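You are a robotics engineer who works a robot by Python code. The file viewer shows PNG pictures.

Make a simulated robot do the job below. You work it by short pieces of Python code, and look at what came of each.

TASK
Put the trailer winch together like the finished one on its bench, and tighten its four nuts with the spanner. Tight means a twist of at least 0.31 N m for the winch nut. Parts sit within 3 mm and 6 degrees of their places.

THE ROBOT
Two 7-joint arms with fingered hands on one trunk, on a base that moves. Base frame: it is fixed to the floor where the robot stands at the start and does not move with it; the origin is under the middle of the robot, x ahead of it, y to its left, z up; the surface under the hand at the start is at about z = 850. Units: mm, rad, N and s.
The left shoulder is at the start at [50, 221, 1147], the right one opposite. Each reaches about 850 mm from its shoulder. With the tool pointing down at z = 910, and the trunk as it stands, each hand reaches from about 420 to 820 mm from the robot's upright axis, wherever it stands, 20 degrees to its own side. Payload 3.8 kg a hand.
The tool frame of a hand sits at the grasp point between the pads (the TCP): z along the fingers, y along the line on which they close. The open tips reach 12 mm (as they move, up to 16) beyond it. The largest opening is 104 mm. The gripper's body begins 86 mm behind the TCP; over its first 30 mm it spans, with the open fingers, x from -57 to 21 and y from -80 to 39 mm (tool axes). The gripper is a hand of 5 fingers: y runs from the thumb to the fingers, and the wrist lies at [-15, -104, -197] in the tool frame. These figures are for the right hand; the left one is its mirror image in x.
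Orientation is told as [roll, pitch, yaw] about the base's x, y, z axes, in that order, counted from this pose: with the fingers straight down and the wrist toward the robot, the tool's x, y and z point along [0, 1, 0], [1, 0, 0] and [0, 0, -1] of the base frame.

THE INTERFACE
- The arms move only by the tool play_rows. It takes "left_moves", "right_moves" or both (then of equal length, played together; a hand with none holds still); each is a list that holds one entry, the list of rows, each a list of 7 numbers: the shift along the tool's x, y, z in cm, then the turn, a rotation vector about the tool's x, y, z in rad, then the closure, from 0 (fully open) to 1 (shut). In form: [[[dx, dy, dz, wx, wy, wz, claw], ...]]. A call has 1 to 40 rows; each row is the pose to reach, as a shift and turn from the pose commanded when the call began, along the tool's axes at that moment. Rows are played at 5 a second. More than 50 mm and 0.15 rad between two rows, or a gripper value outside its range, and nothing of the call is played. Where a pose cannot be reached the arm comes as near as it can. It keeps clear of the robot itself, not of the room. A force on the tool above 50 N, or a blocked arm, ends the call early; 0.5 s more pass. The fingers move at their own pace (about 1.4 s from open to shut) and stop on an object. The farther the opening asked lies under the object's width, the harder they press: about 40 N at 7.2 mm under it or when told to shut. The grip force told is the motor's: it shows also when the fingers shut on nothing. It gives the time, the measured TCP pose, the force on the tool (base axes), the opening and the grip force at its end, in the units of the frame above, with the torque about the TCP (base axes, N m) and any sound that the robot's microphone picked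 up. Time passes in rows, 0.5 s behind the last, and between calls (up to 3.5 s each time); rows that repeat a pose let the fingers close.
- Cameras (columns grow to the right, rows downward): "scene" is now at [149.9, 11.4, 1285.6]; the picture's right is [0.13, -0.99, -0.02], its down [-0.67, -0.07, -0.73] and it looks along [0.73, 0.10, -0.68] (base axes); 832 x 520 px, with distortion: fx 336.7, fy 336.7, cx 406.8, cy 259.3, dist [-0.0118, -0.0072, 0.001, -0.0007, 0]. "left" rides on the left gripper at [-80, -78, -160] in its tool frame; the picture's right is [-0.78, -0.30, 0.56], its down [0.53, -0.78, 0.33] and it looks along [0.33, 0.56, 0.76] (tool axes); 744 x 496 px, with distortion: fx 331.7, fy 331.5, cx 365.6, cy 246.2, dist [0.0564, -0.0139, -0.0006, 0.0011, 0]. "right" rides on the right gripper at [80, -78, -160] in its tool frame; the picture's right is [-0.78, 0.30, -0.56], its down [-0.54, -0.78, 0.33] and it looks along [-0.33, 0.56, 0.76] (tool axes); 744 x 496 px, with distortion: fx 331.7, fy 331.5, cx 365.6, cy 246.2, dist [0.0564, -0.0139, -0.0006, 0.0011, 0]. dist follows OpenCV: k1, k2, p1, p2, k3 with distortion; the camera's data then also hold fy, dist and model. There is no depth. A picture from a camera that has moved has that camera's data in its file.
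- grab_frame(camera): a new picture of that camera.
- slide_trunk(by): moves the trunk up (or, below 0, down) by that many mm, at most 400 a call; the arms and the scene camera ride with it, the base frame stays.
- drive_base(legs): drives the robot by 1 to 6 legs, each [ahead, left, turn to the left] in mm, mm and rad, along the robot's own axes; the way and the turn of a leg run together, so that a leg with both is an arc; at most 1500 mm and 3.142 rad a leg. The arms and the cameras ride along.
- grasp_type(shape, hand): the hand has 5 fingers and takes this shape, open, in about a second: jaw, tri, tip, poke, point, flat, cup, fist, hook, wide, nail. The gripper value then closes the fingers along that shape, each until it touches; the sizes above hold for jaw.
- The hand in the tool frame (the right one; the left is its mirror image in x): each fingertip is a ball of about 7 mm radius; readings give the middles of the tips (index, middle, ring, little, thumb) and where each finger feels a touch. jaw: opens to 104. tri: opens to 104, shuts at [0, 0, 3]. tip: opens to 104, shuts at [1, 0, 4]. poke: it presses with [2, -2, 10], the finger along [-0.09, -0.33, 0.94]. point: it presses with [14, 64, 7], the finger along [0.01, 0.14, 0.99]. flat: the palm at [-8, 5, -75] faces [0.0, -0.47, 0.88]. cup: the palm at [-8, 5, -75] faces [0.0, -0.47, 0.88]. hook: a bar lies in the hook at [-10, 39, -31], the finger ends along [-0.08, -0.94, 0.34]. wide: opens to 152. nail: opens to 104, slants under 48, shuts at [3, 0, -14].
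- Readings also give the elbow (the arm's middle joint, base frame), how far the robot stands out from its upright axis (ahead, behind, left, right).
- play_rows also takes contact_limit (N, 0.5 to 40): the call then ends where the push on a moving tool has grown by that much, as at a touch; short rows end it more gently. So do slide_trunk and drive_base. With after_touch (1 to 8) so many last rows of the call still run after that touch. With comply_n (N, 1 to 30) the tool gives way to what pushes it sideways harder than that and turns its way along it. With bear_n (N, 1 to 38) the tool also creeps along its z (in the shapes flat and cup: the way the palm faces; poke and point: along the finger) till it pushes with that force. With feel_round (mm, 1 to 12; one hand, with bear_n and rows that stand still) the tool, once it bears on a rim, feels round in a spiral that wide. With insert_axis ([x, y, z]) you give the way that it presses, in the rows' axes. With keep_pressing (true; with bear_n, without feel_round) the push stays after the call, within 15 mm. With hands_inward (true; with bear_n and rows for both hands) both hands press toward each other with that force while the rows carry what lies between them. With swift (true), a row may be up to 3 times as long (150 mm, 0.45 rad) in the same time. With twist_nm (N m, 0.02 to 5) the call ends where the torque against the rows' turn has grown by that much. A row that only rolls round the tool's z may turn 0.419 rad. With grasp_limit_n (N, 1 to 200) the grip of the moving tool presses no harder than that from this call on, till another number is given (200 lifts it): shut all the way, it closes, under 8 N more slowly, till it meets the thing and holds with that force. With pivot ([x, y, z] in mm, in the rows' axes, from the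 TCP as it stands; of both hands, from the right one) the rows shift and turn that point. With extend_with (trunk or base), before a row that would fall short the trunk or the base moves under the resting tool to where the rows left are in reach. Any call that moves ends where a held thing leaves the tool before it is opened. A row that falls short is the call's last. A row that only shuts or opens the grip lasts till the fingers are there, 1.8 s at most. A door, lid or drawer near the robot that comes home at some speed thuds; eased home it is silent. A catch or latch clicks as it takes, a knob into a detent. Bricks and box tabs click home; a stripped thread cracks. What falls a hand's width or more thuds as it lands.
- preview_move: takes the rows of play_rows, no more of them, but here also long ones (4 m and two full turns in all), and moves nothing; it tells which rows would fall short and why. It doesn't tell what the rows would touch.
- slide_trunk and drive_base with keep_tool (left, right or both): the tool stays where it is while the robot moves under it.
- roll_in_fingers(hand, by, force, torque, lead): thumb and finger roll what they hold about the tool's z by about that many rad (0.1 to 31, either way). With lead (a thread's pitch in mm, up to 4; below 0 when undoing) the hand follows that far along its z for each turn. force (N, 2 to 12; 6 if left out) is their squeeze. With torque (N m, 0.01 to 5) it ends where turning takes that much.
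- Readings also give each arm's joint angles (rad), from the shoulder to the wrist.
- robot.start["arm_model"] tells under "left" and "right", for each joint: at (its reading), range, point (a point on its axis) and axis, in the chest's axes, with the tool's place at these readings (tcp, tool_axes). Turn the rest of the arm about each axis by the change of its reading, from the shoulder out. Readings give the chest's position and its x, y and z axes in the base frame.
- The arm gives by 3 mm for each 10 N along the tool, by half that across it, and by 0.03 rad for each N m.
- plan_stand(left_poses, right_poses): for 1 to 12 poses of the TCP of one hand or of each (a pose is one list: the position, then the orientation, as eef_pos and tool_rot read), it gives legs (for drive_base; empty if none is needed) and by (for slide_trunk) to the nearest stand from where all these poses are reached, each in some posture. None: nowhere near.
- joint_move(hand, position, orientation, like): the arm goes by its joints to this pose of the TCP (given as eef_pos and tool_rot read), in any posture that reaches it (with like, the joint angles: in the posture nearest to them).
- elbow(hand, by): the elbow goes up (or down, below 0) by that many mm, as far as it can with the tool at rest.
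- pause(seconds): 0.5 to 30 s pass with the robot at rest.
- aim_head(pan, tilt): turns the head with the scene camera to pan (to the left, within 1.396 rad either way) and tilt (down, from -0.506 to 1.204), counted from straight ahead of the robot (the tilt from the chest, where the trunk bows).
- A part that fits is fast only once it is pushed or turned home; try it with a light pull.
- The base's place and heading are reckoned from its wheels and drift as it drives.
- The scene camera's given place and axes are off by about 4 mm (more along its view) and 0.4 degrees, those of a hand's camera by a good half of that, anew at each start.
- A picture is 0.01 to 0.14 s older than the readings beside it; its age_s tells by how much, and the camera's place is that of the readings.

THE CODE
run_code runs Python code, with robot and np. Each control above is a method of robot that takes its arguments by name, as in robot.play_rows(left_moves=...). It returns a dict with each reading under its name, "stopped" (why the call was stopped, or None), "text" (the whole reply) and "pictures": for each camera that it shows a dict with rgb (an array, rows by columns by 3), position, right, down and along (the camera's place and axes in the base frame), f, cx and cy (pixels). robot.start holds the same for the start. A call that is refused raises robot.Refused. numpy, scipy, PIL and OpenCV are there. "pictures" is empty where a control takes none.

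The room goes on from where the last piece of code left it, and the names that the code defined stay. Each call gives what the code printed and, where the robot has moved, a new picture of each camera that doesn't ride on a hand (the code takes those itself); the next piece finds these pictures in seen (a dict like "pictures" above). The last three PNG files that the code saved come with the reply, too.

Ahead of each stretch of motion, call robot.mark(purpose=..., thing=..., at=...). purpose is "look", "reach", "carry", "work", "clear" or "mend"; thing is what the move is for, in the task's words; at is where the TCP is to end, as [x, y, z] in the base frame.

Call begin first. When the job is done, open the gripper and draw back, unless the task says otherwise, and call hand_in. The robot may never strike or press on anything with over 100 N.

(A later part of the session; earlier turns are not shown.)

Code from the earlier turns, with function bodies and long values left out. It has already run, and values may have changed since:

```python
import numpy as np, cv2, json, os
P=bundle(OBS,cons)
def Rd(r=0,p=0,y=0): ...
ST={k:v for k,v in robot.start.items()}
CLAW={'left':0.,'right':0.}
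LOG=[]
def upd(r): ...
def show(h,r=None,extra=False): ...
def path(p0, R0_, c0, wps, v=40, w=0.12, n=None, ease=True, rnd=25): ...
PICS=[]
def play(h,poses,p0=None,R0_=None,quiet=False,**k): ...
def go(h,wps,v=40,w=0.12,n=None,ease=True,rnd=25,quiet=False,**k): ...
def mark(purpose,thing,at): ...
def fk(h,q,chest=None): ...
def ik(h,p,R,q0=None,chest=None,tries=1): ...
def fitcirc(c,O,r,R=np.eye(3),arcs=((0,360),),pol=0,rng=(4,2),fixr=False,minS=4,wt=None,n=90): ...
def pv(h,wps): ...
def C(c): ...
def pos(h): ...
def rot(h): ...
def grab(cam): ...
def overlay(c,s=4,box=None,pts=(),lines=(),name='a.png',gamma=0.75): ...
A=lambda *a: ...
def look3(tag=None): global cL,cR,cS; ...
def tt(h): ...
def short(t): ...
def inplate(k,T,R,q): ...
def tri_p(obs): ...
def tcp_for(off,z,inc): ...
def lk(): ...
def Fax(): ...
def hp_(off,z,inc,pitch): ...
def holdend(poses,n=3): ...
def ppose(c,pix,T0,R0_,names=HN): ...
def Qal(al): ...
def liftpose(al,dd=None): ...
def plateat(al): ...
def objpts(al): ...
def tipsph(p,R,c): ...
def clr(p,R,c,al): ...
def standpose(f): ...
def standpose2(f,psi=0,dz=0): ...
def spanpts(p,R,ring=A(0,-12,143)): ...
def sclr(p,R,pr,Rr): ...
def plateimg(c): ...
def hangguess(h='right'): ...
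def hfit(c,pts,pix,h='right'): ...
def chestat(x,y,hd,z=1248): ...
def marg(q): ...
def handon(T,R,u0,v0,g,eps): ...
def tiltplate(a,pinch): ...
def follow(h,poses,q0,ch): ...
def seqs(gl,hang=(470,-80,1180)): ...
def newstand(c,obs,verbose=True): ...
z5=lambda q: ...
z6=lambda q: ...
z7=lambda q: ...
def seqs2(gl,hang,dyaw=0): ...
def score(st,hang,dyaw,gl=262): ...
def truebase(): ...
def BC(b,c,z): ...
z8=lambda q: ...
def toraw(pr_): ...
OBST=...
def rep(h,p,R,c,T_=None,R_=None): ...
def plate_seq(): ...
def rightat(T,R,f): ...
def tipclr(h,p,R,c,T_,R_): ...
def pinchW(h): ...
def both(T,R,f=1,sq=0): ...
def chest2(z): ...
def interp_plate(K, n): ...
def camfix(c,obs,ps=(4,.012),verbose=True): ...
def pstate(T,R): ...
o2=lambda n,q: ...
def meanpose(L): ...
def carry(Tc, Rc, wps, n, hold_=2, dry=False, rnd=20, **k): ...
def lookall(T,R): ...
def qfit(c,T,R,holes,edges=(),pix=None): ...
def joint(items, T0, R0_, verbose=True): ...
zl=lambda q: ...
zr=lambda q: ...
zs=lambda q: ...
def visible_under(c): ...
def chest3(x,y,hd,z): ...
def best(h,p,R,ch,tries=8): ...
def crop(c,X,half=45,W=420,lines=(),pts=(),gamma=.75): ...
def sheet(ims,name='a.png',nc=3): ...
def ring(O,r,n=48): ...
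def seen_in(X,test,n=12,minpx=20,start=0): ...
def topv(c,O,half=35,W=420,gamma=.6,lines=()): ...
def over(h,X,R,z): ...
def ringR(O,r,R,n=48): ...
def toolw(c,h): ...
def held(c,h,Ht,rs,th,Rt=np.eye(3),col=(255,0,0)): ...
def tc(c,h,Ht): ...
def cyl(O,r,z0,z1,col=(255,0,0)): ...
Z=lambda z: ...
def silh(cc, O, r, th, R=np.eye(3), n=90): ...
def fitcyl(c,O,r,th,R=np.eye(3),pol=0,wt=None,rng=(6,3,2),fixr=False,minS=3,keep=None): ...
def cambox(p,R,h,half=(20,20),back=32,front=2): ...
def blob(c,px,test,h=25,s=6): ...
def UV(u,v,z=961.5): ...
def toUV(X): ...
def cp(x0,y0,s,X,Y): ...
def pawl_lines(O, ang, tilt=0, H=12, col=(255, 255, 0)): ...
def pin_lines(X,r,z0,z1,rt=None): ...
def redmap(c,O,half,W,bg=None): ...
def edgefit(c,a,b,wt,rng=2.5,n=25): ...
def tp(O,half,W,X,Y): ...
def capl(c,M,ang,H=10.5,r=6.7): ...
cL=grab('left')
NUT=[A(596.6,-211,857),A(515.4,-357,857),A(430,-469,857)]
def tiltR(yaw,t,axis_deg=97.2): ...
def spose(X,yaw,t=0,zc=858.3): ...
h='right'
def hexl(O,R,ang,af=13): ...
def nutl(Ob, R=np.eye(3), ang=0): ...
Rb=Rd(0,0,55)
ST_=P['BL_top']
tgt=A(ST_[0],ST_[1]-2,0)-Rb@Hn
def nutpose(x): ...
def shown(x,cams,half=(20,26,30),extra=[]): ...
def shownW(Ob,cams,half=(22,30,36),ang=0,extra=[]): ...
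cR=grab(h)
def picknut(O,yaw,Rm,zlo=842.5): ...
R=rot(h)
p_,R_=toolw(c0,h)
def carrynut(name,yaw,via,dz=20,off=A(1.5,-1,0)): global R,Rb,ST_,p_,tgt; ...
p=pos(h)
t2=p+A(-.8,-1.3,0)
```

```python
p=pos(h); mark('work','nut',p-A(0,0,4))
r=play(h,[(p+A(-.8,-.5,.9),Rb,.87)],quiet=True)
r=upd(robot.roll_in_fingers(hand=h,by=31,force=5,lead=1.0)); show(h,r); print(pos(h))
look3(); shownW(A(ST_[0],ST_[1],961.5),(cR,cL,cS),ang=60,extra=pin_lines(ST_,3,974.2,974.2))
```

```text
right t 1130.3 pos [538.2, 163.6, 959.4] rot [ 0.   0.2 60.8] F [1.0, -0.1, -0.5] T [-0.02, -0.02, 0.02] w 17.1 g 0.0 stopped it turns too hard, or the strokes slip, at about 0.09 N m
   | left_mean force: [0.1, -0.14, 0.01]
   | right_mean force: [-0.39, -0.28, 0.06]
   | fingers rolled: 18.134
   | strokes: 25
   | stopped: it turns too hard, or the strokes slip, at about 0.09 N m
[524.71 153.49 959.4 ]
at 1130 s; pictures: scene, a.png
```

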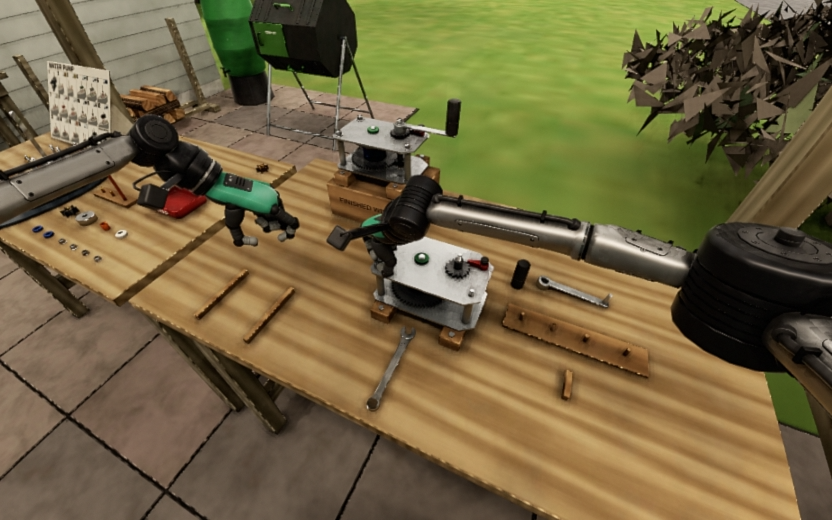

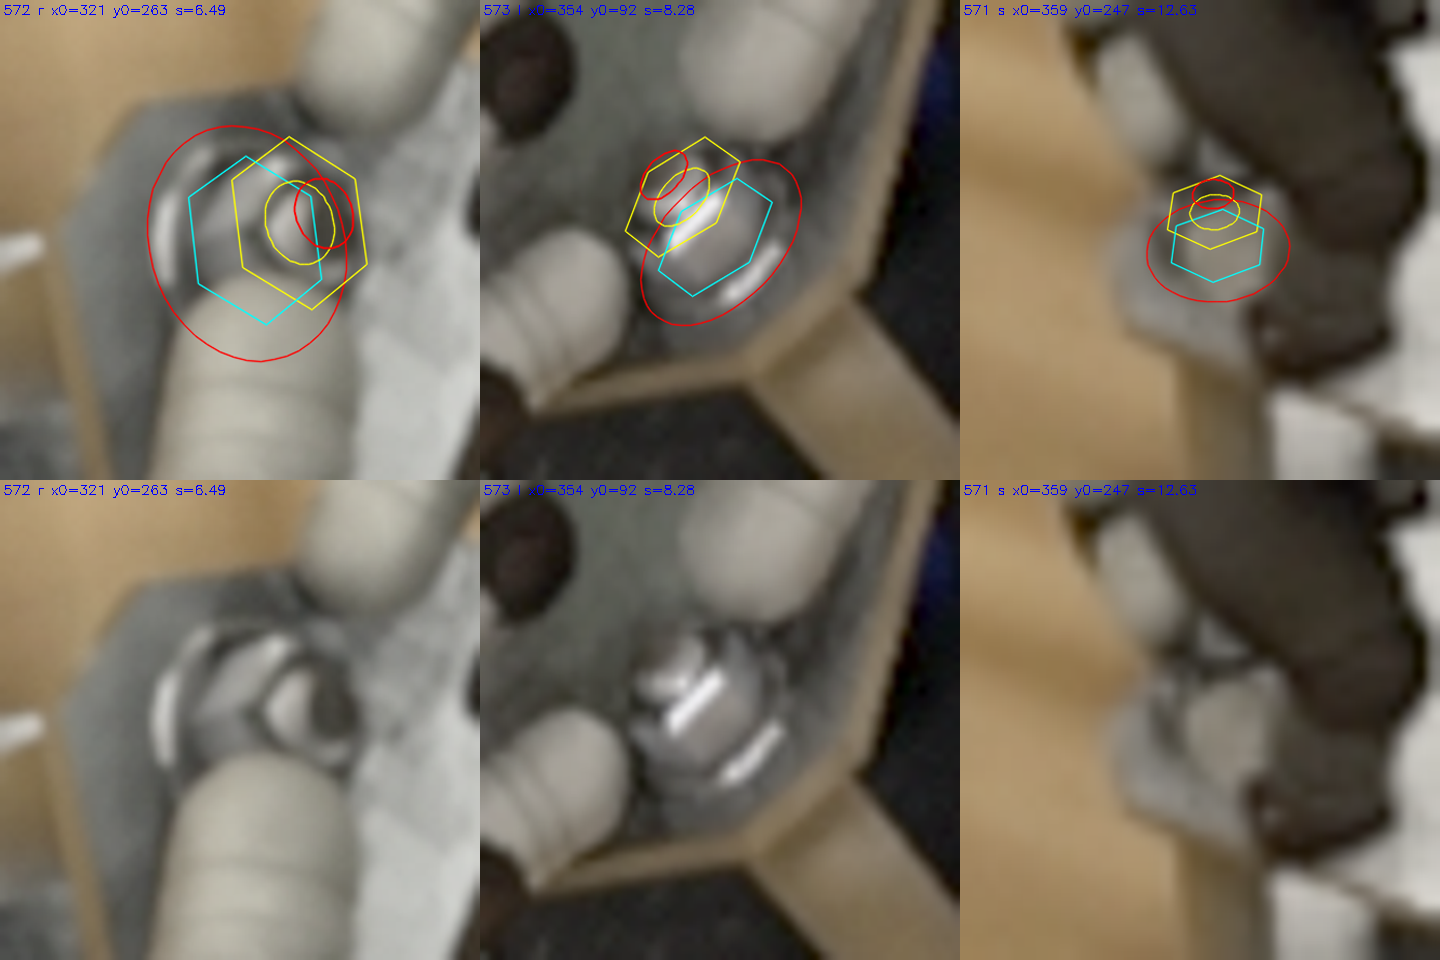

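```python
p=pos(h); R=rot(h); NUT[2]=A(433,-469,857)
for y in (60,120,0):
    Rn=Rd(0,0,y); tr=over(h,NUT[2],Rn,878)
    wps=[(p+A(0,-15,60),R),(A(505,-100,1020),Rd(0,0,(60+y)/2)),(A(470,-400,960),Rn),(tr+A(0,0,25),Rn),(tr,Rn),(tr-A(0,0,36),Rn)]
    print(y,short(pv(h,wps)))
    q=np.array(ST['right_joint angles'])
    for X,R_ in wps: e,q=ik(h,X,R_,q0=q)
    print('   ',round(e,1),q.round(2),marg(q).min().round(2))
```

```text
60 every row is in reach
    0.0 [ 1.33  2.16 -2.27  2.09  2.36 -0.33 -1.61] 0.29
120 every row is in reach
    0.0 [ 1.39  1.88 -2.17  1.88  2.17 -0.97 -2.11] 0.39
0 right : row 3, 4, 5, 6 (row 3: joint 4 at its end (1 is at the shoulder); short by 226.0 mm and 0.384 rad; another posture of the arm reaches the last pose)
    0.0 [ 1.02  2.02 -2.25  2.36 -0.48 -0.69  2.11] 0.15
at 1130 s; pictures: scene
```

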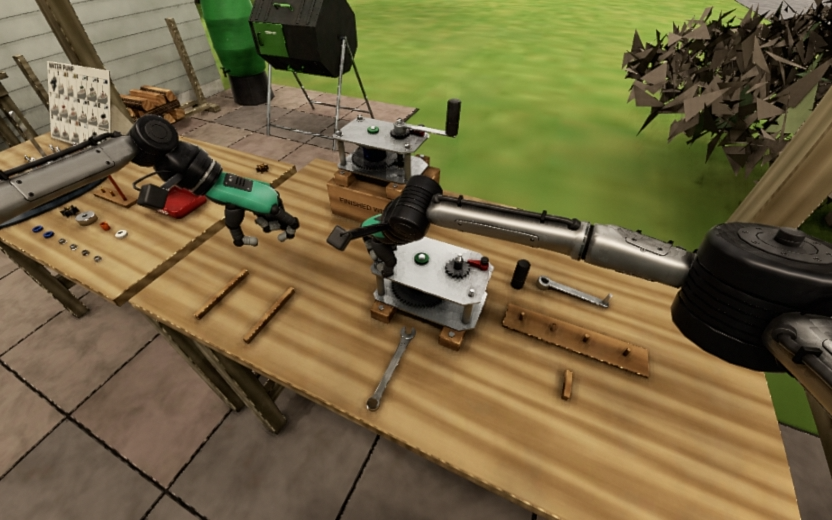

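```python
Ls=[]
for y,col in ((60,(255,0,0)),(120,(0,0,255))):
    Rn=Rd(0,0,y); tr=over(h,NUT[2],Rn,845); q=np.array(ST['right_joint angles'])
    for X,R_ in [(A(505,-100,1020),Rd(0,0,(60+y)/2)),(A(470,-400,960),Rn),(tr,Rn)]: e,q=ik(h,X,R_,q0=q)
    J_=np.array(fk(h,q)[2]); print(y,J_[[0,3,5]].round()); Ls.append((np.vstack([J_[[1,3,5]],tr]),col))
print(ST['right_elbow'],[l['right_elbow'] for l in LOG[-14:-5:3]])
print(OBST if 'OBST' in globals() else '')
cands=[i for i,c in enumerate(PICS) if c['cam']=='scene']; 
best_=sorted(cands,key=lambda i:C(PICS[i])['along'][1])[:3]; print(best_,[C(PICS[i])['along'].round(2) for i in best_])
overlay(C(PICS[best_[0]]),2,lines=Ls,name='a.png'); overlay(C(PICS[517]),1,lines=Ls,name='b.png')
```

```text
60 [[ 191. -292. 1277.]
 [ 192. -645. 1288.]
 [ 396. -567. 1042.]]
120 [[ 191. -292. 1277.]
 [ 287. -640. 1277.]
 [ 500. -550. 1042.]]
[489.8, -258.8, 1204.3] [[479.2, -222.2, 1222.3], [366.7, -612.2, 1262.4], [368.9, -608.7, 1263.6]]
[[ 549.3   -17.06  885.  ]
 [ 549.3   -17.06  894.92]
 [ 549.3   -17.06  904.84]
 [ 549.3   -17.06  914.76]
 [ 549.3   -17.06  924.69]
 [ 549.3   -17.06  934.61]
 [ 549.3   -17.06  944.53]
 [ 549.3   -17.06  954.45]
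 [ 549.3   -17.06  964.37]
 [ 549.3   -17.06  974.29]
 [ 521.06  156.02  885.  ]
 [ 521.06  156.02  894.9 ]
 [ 521.06  156.02  904.8 ]
 [ 521.06  156.02  914.7 ]
 [ 521.06  156.02  924.6 ]
 [ 521.06  156.02  934.51]
 [ 521.06  156.02  944.41]
 [ 521.06  156.02  954.31]
 [ 521.06  156.02  964.21]
 [ 521.06  156.02  974.11]
 [ 616.55  168.17  885.  ]
 [ 616.55  168.17  894.91]
 [ 616.55  168.17  904.83]
 [ 616.55  168.17  914.74]
 [ 616.55  168.17  924.65]
 [ 616.55  168.17  934.56]
 [ 616.55  168.17  944.48]
 [ 616.55  168.17  954.39]
 [ 616.55  168.17  964.3 ]
 [ 616.55  168.17  974.22]
 [ 586.05   27.08  885.  ]
 [ 586.05   27.08  898.47]
 [ 586.05   27.08  911.95]
 [ 586.05   27.08  925.42]
 [ 586.05   27.08  938.89]
 [ 586.05   27.08  952.36]
 [ 586.05   27.08  965.84]
 [ 586.05   27.08  979.31]
 [ 586.05   27.08  992.78]
 [ 586.05   27.08 1006.25]
 [ 577.08   97.46  885.  ]
 [ 577.08   97.46  894.9 ]
 [ 577.08   97.46  904.81]
 [ 577.08   97.46  914.71]
 [ 577.08   97.46  924.62]
 [ 577.08   97.46  934.52]
 [ 577.08   97.46  944.43]
 [ 577.08   97.46  954.33]
 [ 577.08   97.46  964.24]
 [ 577.08   97.46  974.14]]
[255, 258, 264] [array([-0.03, -0.7 , -0.72]), array([-0.03, -0.7 , -0.72]), array([-0.03, -0.7 , -0.72])]
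at 1130 s; pictures: a.png, b.png
```

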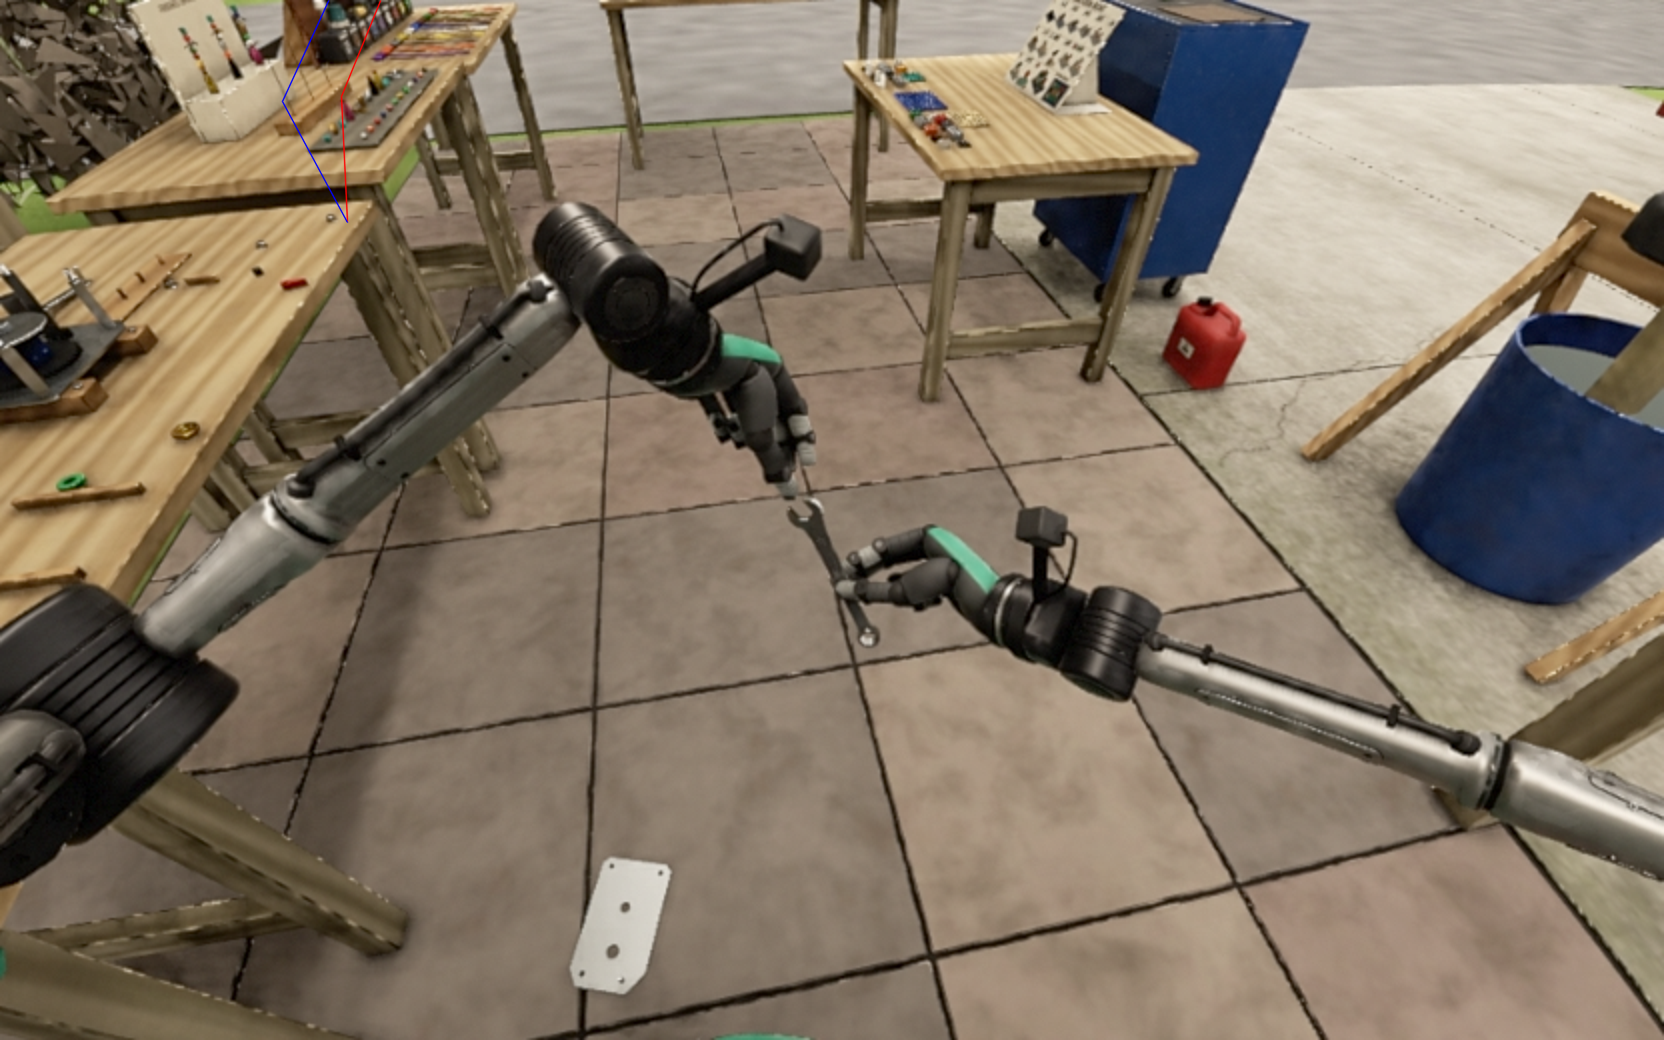

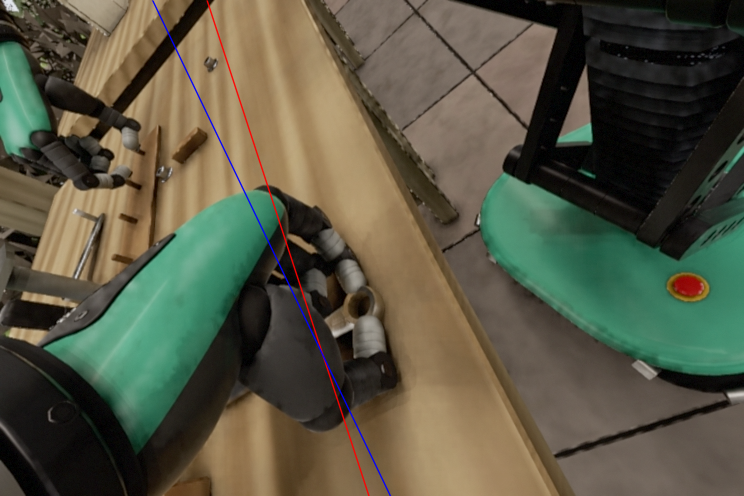

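```python
p=pos(h); R=rot(h); CLAW[h]=.83; Rn=Rd(0,0,60); tr=over(h,NUT[2],Rn,876)
mark('reach','nut',A(tr[0],tr[1],845))
wps=[(p+A(0,-15,60),None,.78),(A(505,-100,1020),Rn,.78),(A(470,-400,960),Rn,.8),(tr+A(0,0,25),Rn,.8),(tr,Rn,.8)]
rows=[(p+A(0,0,4),R,.8),(p+A(0,0,16),R,.78)]+path(p+A(0,0,16),R,.78,wps,v=38,rnd=35)
r=play(h,rows); show(h,None,True)
cR=grab(h); O,rr,s=fitcirc(cR,NUT[2]+A(0,0,2),3.6,pol=1,rng=(6,2)); print(O,rr,s,'tool',rot(h).T@(O-pos(h)))
sheet([topv(cR,O,18,W=540,lines=[(ring(O,rr),(255,0,0))])],nc=1); overlay(C(cR),1,name='b.png')
```

```text
right t 1135.4 pos [458.8, -460.9, 877.0] rot [ 0.1  0.2 60.8] F [0.2, -0.9, 0.1] T [-0.03, 0.02, -0.01] w 21.6 g 0.1 stopped None
   | right joints allow a turn about the tool's z of: [0.349, -2.967]
right t 1135.4 pos [458.8, -460.9, 877.0] rot [ 0.1  0.2 60.8] F [0.2, -0.9, 0.1] T [-0.03, 0.02, -0.01] w 21.6 g 0.1 stopped None
   | right joints allow a turn about the tool's z of: [0.349, -2.967]
   tips [[3.5, 18.1, -13.2], [-9.2, -4.2, -47.4], [-24.6, -6.7, -56.0], [-35.3, -8.7, -61.2], [2.1, -18.2, -14.0]] q [1.433, 2.246, -2.187, 2.143, 2.033, -0.485, -1.272]
[ 429.55 -467.42  859.  ] 3.623201671058612 (85, 66, 0.19) tool [ 7.13 -1.3  18.01]
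at 1135 s; pictures: scene, a.png, b.png
```

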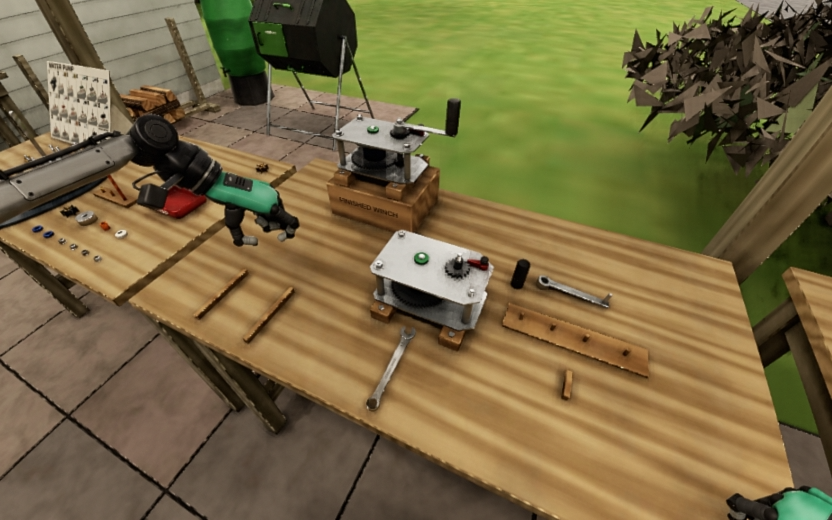

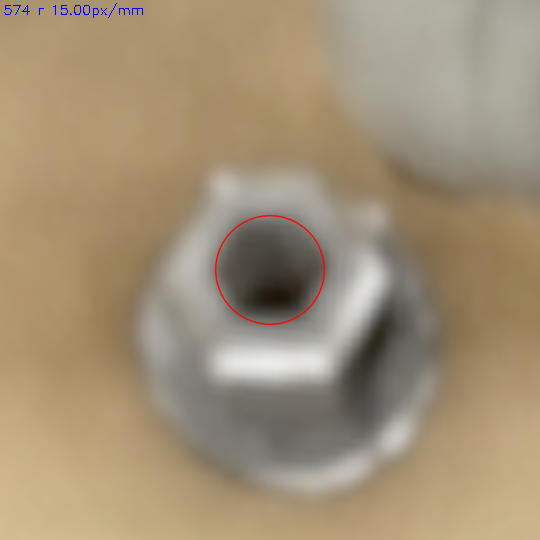

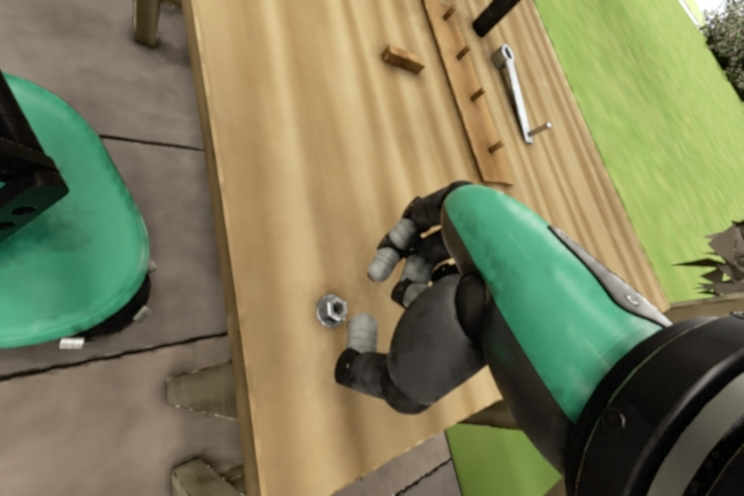

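```python
R=Rn; p=A(O[0],O[1],0)-R@A(4.4,-1.5,0)
r=play(h,[(A(p[0],p[1],z),R,.81) for z in (871,865,859,854,850,847,845.3,844.7)],contact_limit=2); print(pos(h),p)
c=grab(h); p_,R_=toolw(c,h); Xn=p_+R_@A(4.2,-1.3,0); Xn[2]=850
sheet([crop(c,Xn+A(0,0,5),22,W=540,gamma=.6,lines=nutl(Xn,np.eye(3),60))],nc=1)
```

```text
right t 1137.5 pos [455.2, -457.5, 844.6] rot [-0.2 -0.2 60.8] F [-0.1, 0.7, -0.3] T [0.02, 0.03, 0.02] w 20.7 g 0.1 stopped None
   | right joints allow a turn about the tool's z of: [0.349, -3.142]
[ 432.86 -466.36  844.6 ] [ 434.11 -468.32    0.  ]
at 1138 s; pictures: scene, a.png
```

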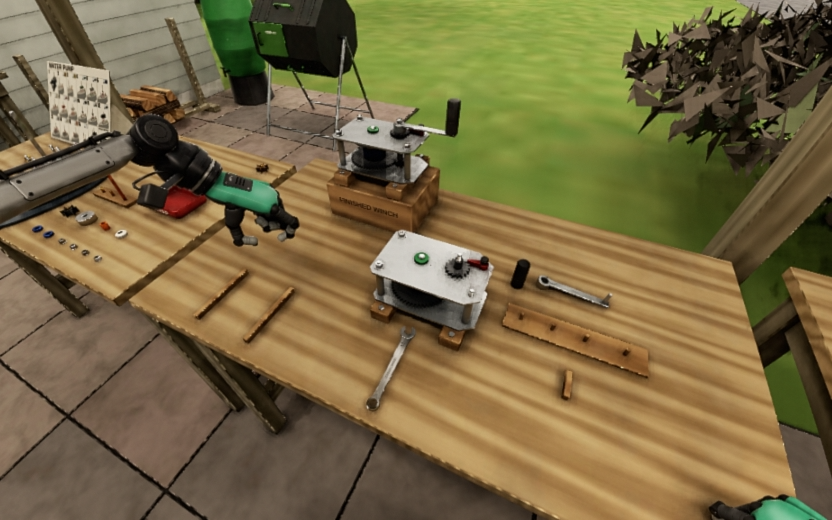

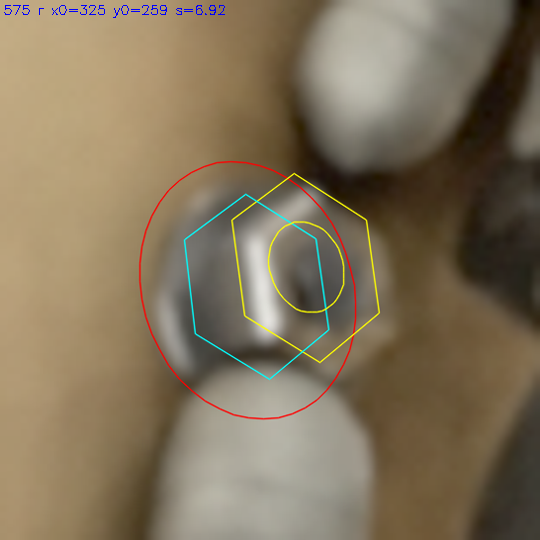

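```python
p=pos(h); R=rot(h); q=p+R@A(-1.6,-.4,0)
r=play(h,[(q,R,.83)]+[(q,R,1)]*7,grasp_limit_n=5); print(ST[h+'_fingertips'],pos(h))
c0=grab(h); p_,R_=toolw(c0,h); Xn=p_+R_@A(4.2,-1.3,0); Xn[2]=850
sheet([crop(c0,Xn+A(0,0,5),20,W=480,gamma=.6,lines=nutl(Xn,np.eye(3),60))],'b.png',nc=1)
t_=ST[h+'_touch']
if ST[h+'_gripper_force']>3 and 8<ST[h+'_gripper_width']<12:
    p=pos(h); carrynut('FR_top',45,[(p+A(15,40,90),Rd(0,0,60)),(A(510,-200,1010),Rd(0,0,50))],off=A(1.5,-1.5,0))
```

```text
right t 1140.0 pos [456.7, -459.8, 844.5] rot [-0.2 -0.3 60.8] F [0.4, 0.2, 2.6] T [0.04, -0.01, -0.01] w 10.5 g 5.5 stopped None
   | left_mean force: [0.05, -0.2, 0.11]
   | right_mean force: [0.02, -0.26, 1.41]
   | right_touch: [[5.5, 6.7, -11.6], -, -, -, [4.1, -8.5, -13.5]]
   | right joints allow a turn about the tool's z of: [0.349, -3.142]
[[4.1, 11.4, -13.6], [-9.0, -3.9, -54.8], [-24.9, -5.8, -62.5], [-36.4, -7.0, -67.8], [3.5, -13.8, -15.5]] [ 434.33 -468.68  844.5 ]
every row is in reach
right t 1144.6 pos [569.6, -10.6, 994.3] rot [-0.1  0.1 46. ] F [0.2, 0.6, 0.2] T [0.02, 0.0, -0.01] w 9.2 g 4.9 stopped None
   | right_touch: [[2.9, 6.3, -12.5], -, -, -, [2.9, -9.3, -13.1]]
   | right joints allow a turn about the tool's z of: [2.269, -3.491]
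[2.9, 6.3, -12.5] None [2.9, -9.3, -13.1] [553.62 -21.14 994.3 ]
nut bottom guess [549.94 -18.88 998.8 ]
at 1145 s; pictures: scene, b.png, a.png
```

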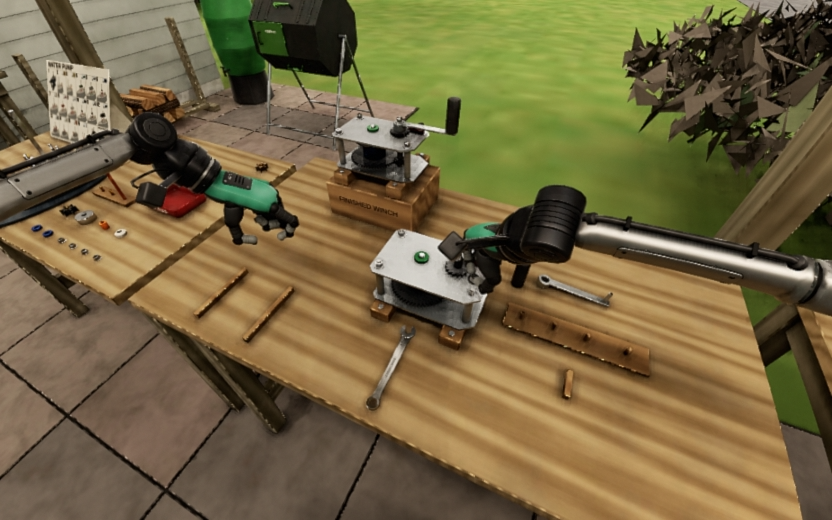

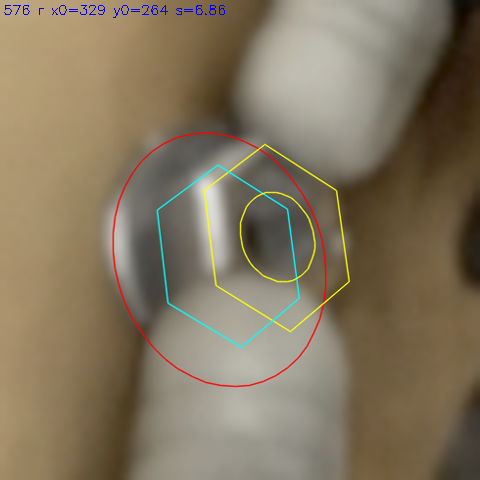

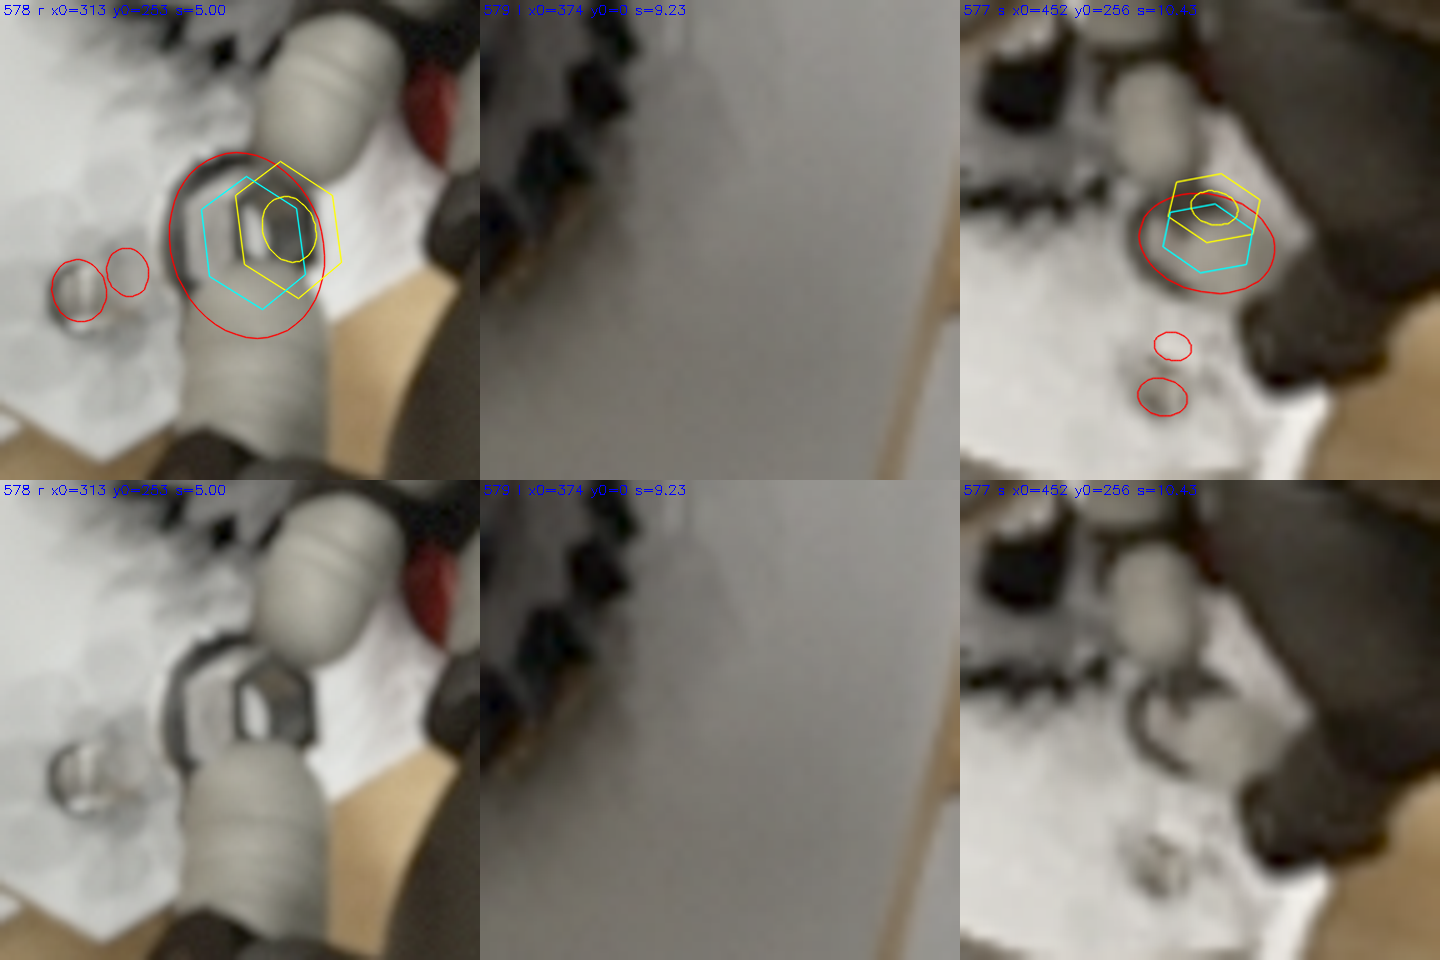

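```python
Rb=Rd(0,0,0); tgt=A(ST_[0],ST_[1],0)+A(-.3,-1,0)-Rb@A(5.2,-1.5,0); tgt[2]=984
r=go(h,[(tgt,Rb,1)],v=8,w=.13); print(pos(h),tgt,tt(h))
look3(); p_,R=toolw(cR,h); Ob=p_+R@A(5.2,-1.5,-4.5); print(Ob)
shownW(Ob,(cR,cS),half=(24,36),ang=0,extra=pin_lines(ST_,4,961.5,ST_[2],3))
```

```text
right t 1146.8 pos [565.7, -11.3, 983.2] rot [ 0.1 -0.1  0.7] F [-1.1, -0.8, -0.3] T [-0.03, -0.01, -0.01] w 7.2 g 5.1 stopped None
   | right_touch: [[2.8, 4.2, -8.0], -, -, -, [2.3, -8.3, -6.8]]
   | right joints allow a turn about the tool's z of: [1.571, -4.189]
[549.71 -21.78 983.2 ] [550.5  -23.26 984.  ] [2.8, 4.2, -8.0] None [2.3, -8.3, -6.8]
[548.22 -16.59 987.71]
at 1147 s; pictures: scene, a.png
```

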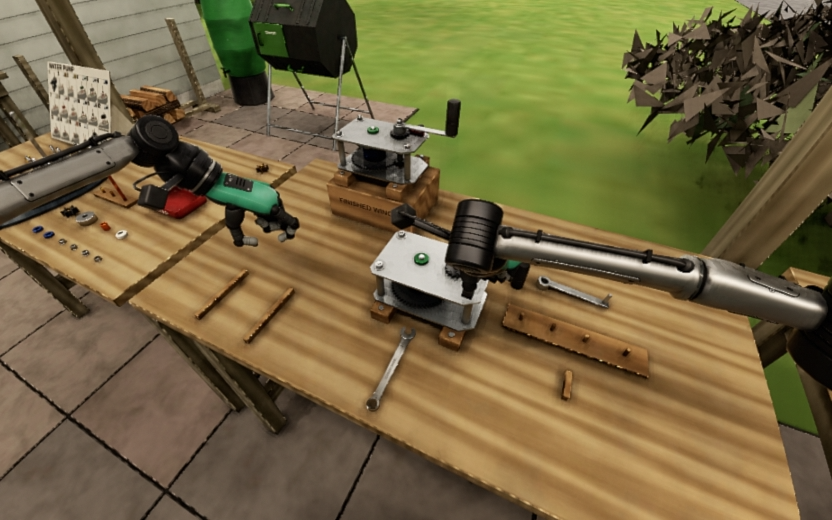

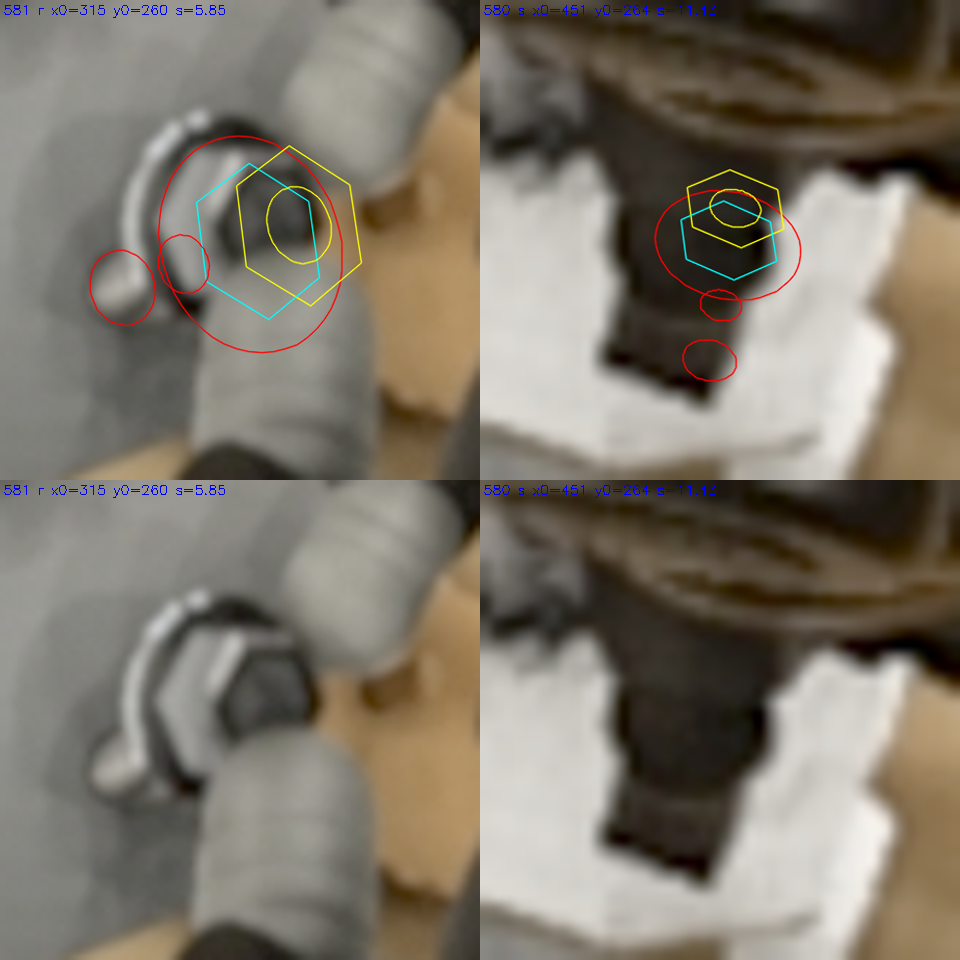

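```python
p=pos(h); t2=p+A(-1.4,-2.0,0)
r=play(h,[(A(t2[0],t2[1],z),Rb,1) for z in (981,978.5,976.5,974.5,972.5,970.5,968.5,967,965.5,964)],contact_limit=1.8); print(pos(h),t2,tt(h))
look3(); shownW(ST_-A(0,0,8),(cR,cS),half=(22,36),ang=0,extra=pin_lines(ST_,4,961.5,961.5))
```

```text
right t 1149.1 pos [565.8, -15.7, 968.3] rot [-0.1  0.3  0.6] F [2.8, -0.8, 1.4] T [0.02, -0.03, -0.04] w 6.5 g 4.7 stopped stopped in row 9 (right hand): the force on the tool changed by as much as was asked; the commanded pose now lies on the row's line, as far along as the tool got
   | right_touch: [[3.0, 6.0, -6.6], -, -, -, [4.4, -8.3, -8.0]]
   | right joints allow a turn about the tool's z of: [1.571, -4.189]
   | stopped in row 9 (right hand): the force on the tool changed by as much as was asked; the commanded pose now lies on the row's line, as far along as the tool got
[549.75 -26.18 968.3 ] [548.31 -23.78 983.2 ] [3.0, 6.0, -6.6] None [4.4, -8.3, -8.0]
at 1149 s; pictures: scene, a.png
```

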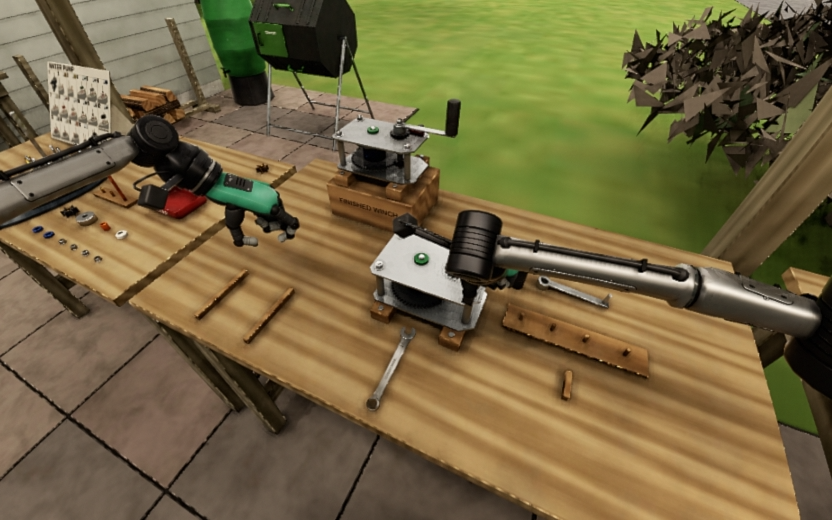

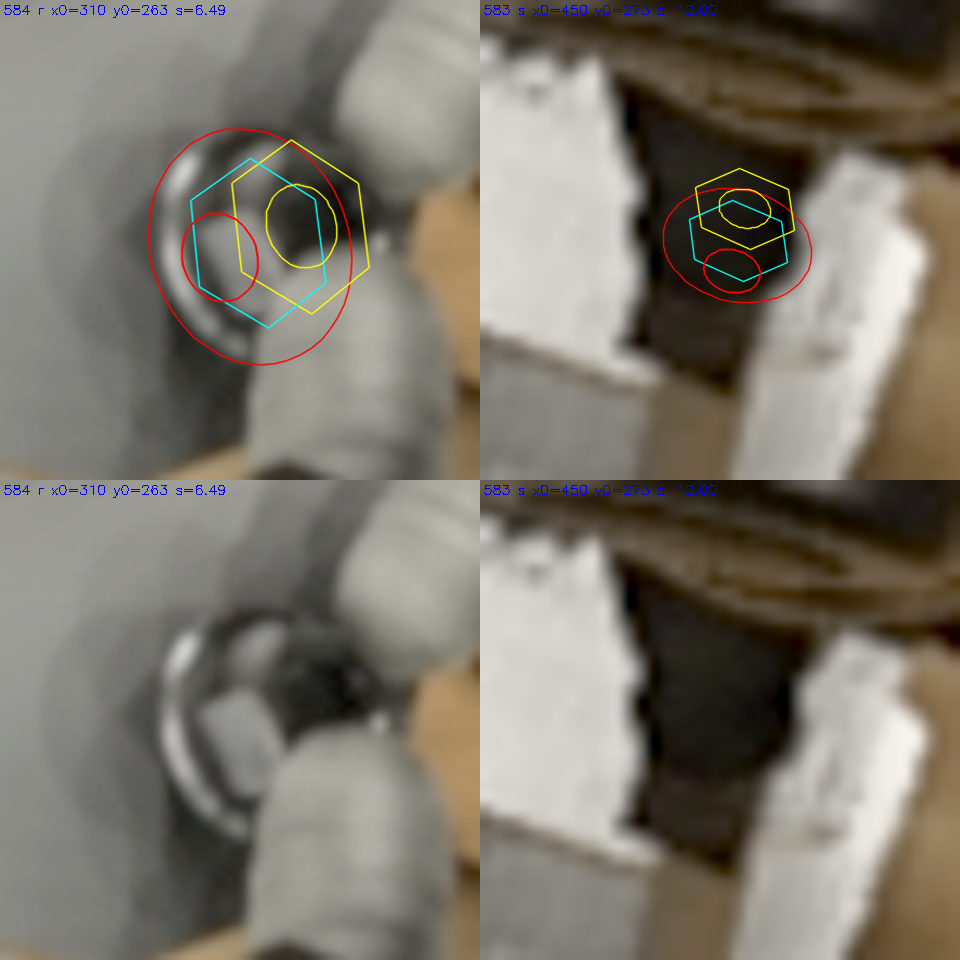

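```python
p=pos(h); q=A(550.9,-22.0,0); mark('work','nut',A(q[0],q[1],958))
r=play(h,[(p+A(0,0,.5),Rb,.86),(A(q[0],q[1]-1,968),Rb,.84),(A(q[0],q[1],966),Rb,.84),(A(q[0],q[1],963.5),Rb,.84),(A(q[0],q[1],961.8),Rb,.84)],contact_limit=4); print(pos(h),tt(h))
look3(); p_,R=toolw(cR,h); print(R.T@(ST_-p_)); shownW(ST_-A(0,0,8),(cR,cS),half=(22,36),ang=0,extra=pin_lines(ST_,4,961.5,961.5))
```

```text
right t 1150.6 pos [566.0, -9.3, 960.2] rot [ 0.1 -0.1  1.2] F [-0.9, -0.6, 0.0] T [-0.01, -0.01, -0.02] w 17.0 g 0.1 stopped None
   | right joints allow a turn about the tool's z of: [1.571, -4.189]
[550.04 -19.79 960.2 ] [3.0, 6.0, -6.6] None [4.4, -8.3, -8.0]
[  2.75  -0.71 -14.09]
at 1151 s; pictures: scene, a.png
```

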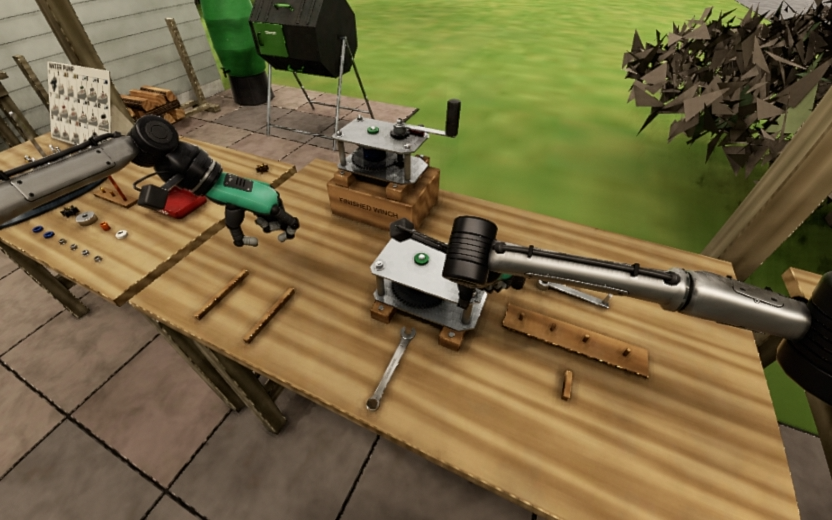

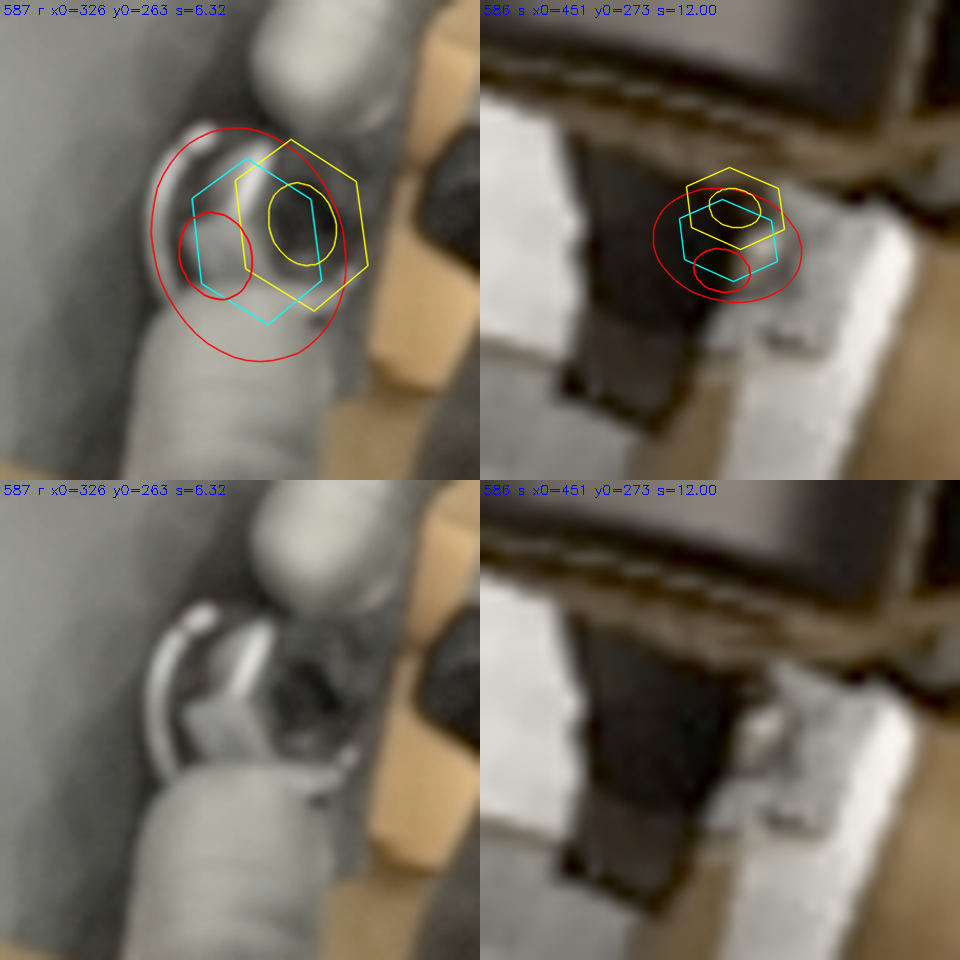

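```python
p=pos(h)
r=play(h,[(p+A(.6,-.6,1.5),rot(h),.84)],quiet=True); print(pos(h))
r=upd(robot.roll_in_fingers(hand=h,by=31,force=5,lead=1.1)); show(h,r); print(pos(h))
look3(); shownW(A(ST_[0],ST_[1],961.5),(cR,cS),half=(22,36),ang=0,extra=pin_lines(ST_,3,974.2,974.2))
```

```text
[552.23 -20.92 962.7 ]
right t 1158.1 pos [568.1, -10.4, 962.7] rot [ 0.1 -0.1  1.2] F [0.1, 0.1, -1.1] T [-0.03, 0.01, 0.02] w 16.9 g 0.1 stopped it turns too hard, or the strokes slip, at about 0.04 N m
   | left_mean force: [-0.03, -0.07, 0.15]
   | right_mean force: [0.01, -0.04, 0.1]
   | fingers rolled: 1.449
   | strokes: 2
   | stopped: it turns too hard, or the strokes slip, at about 0.04 N m
[552.13 -20.92 962.7 ]
at 1158 s; pictures: scene, a.png
```

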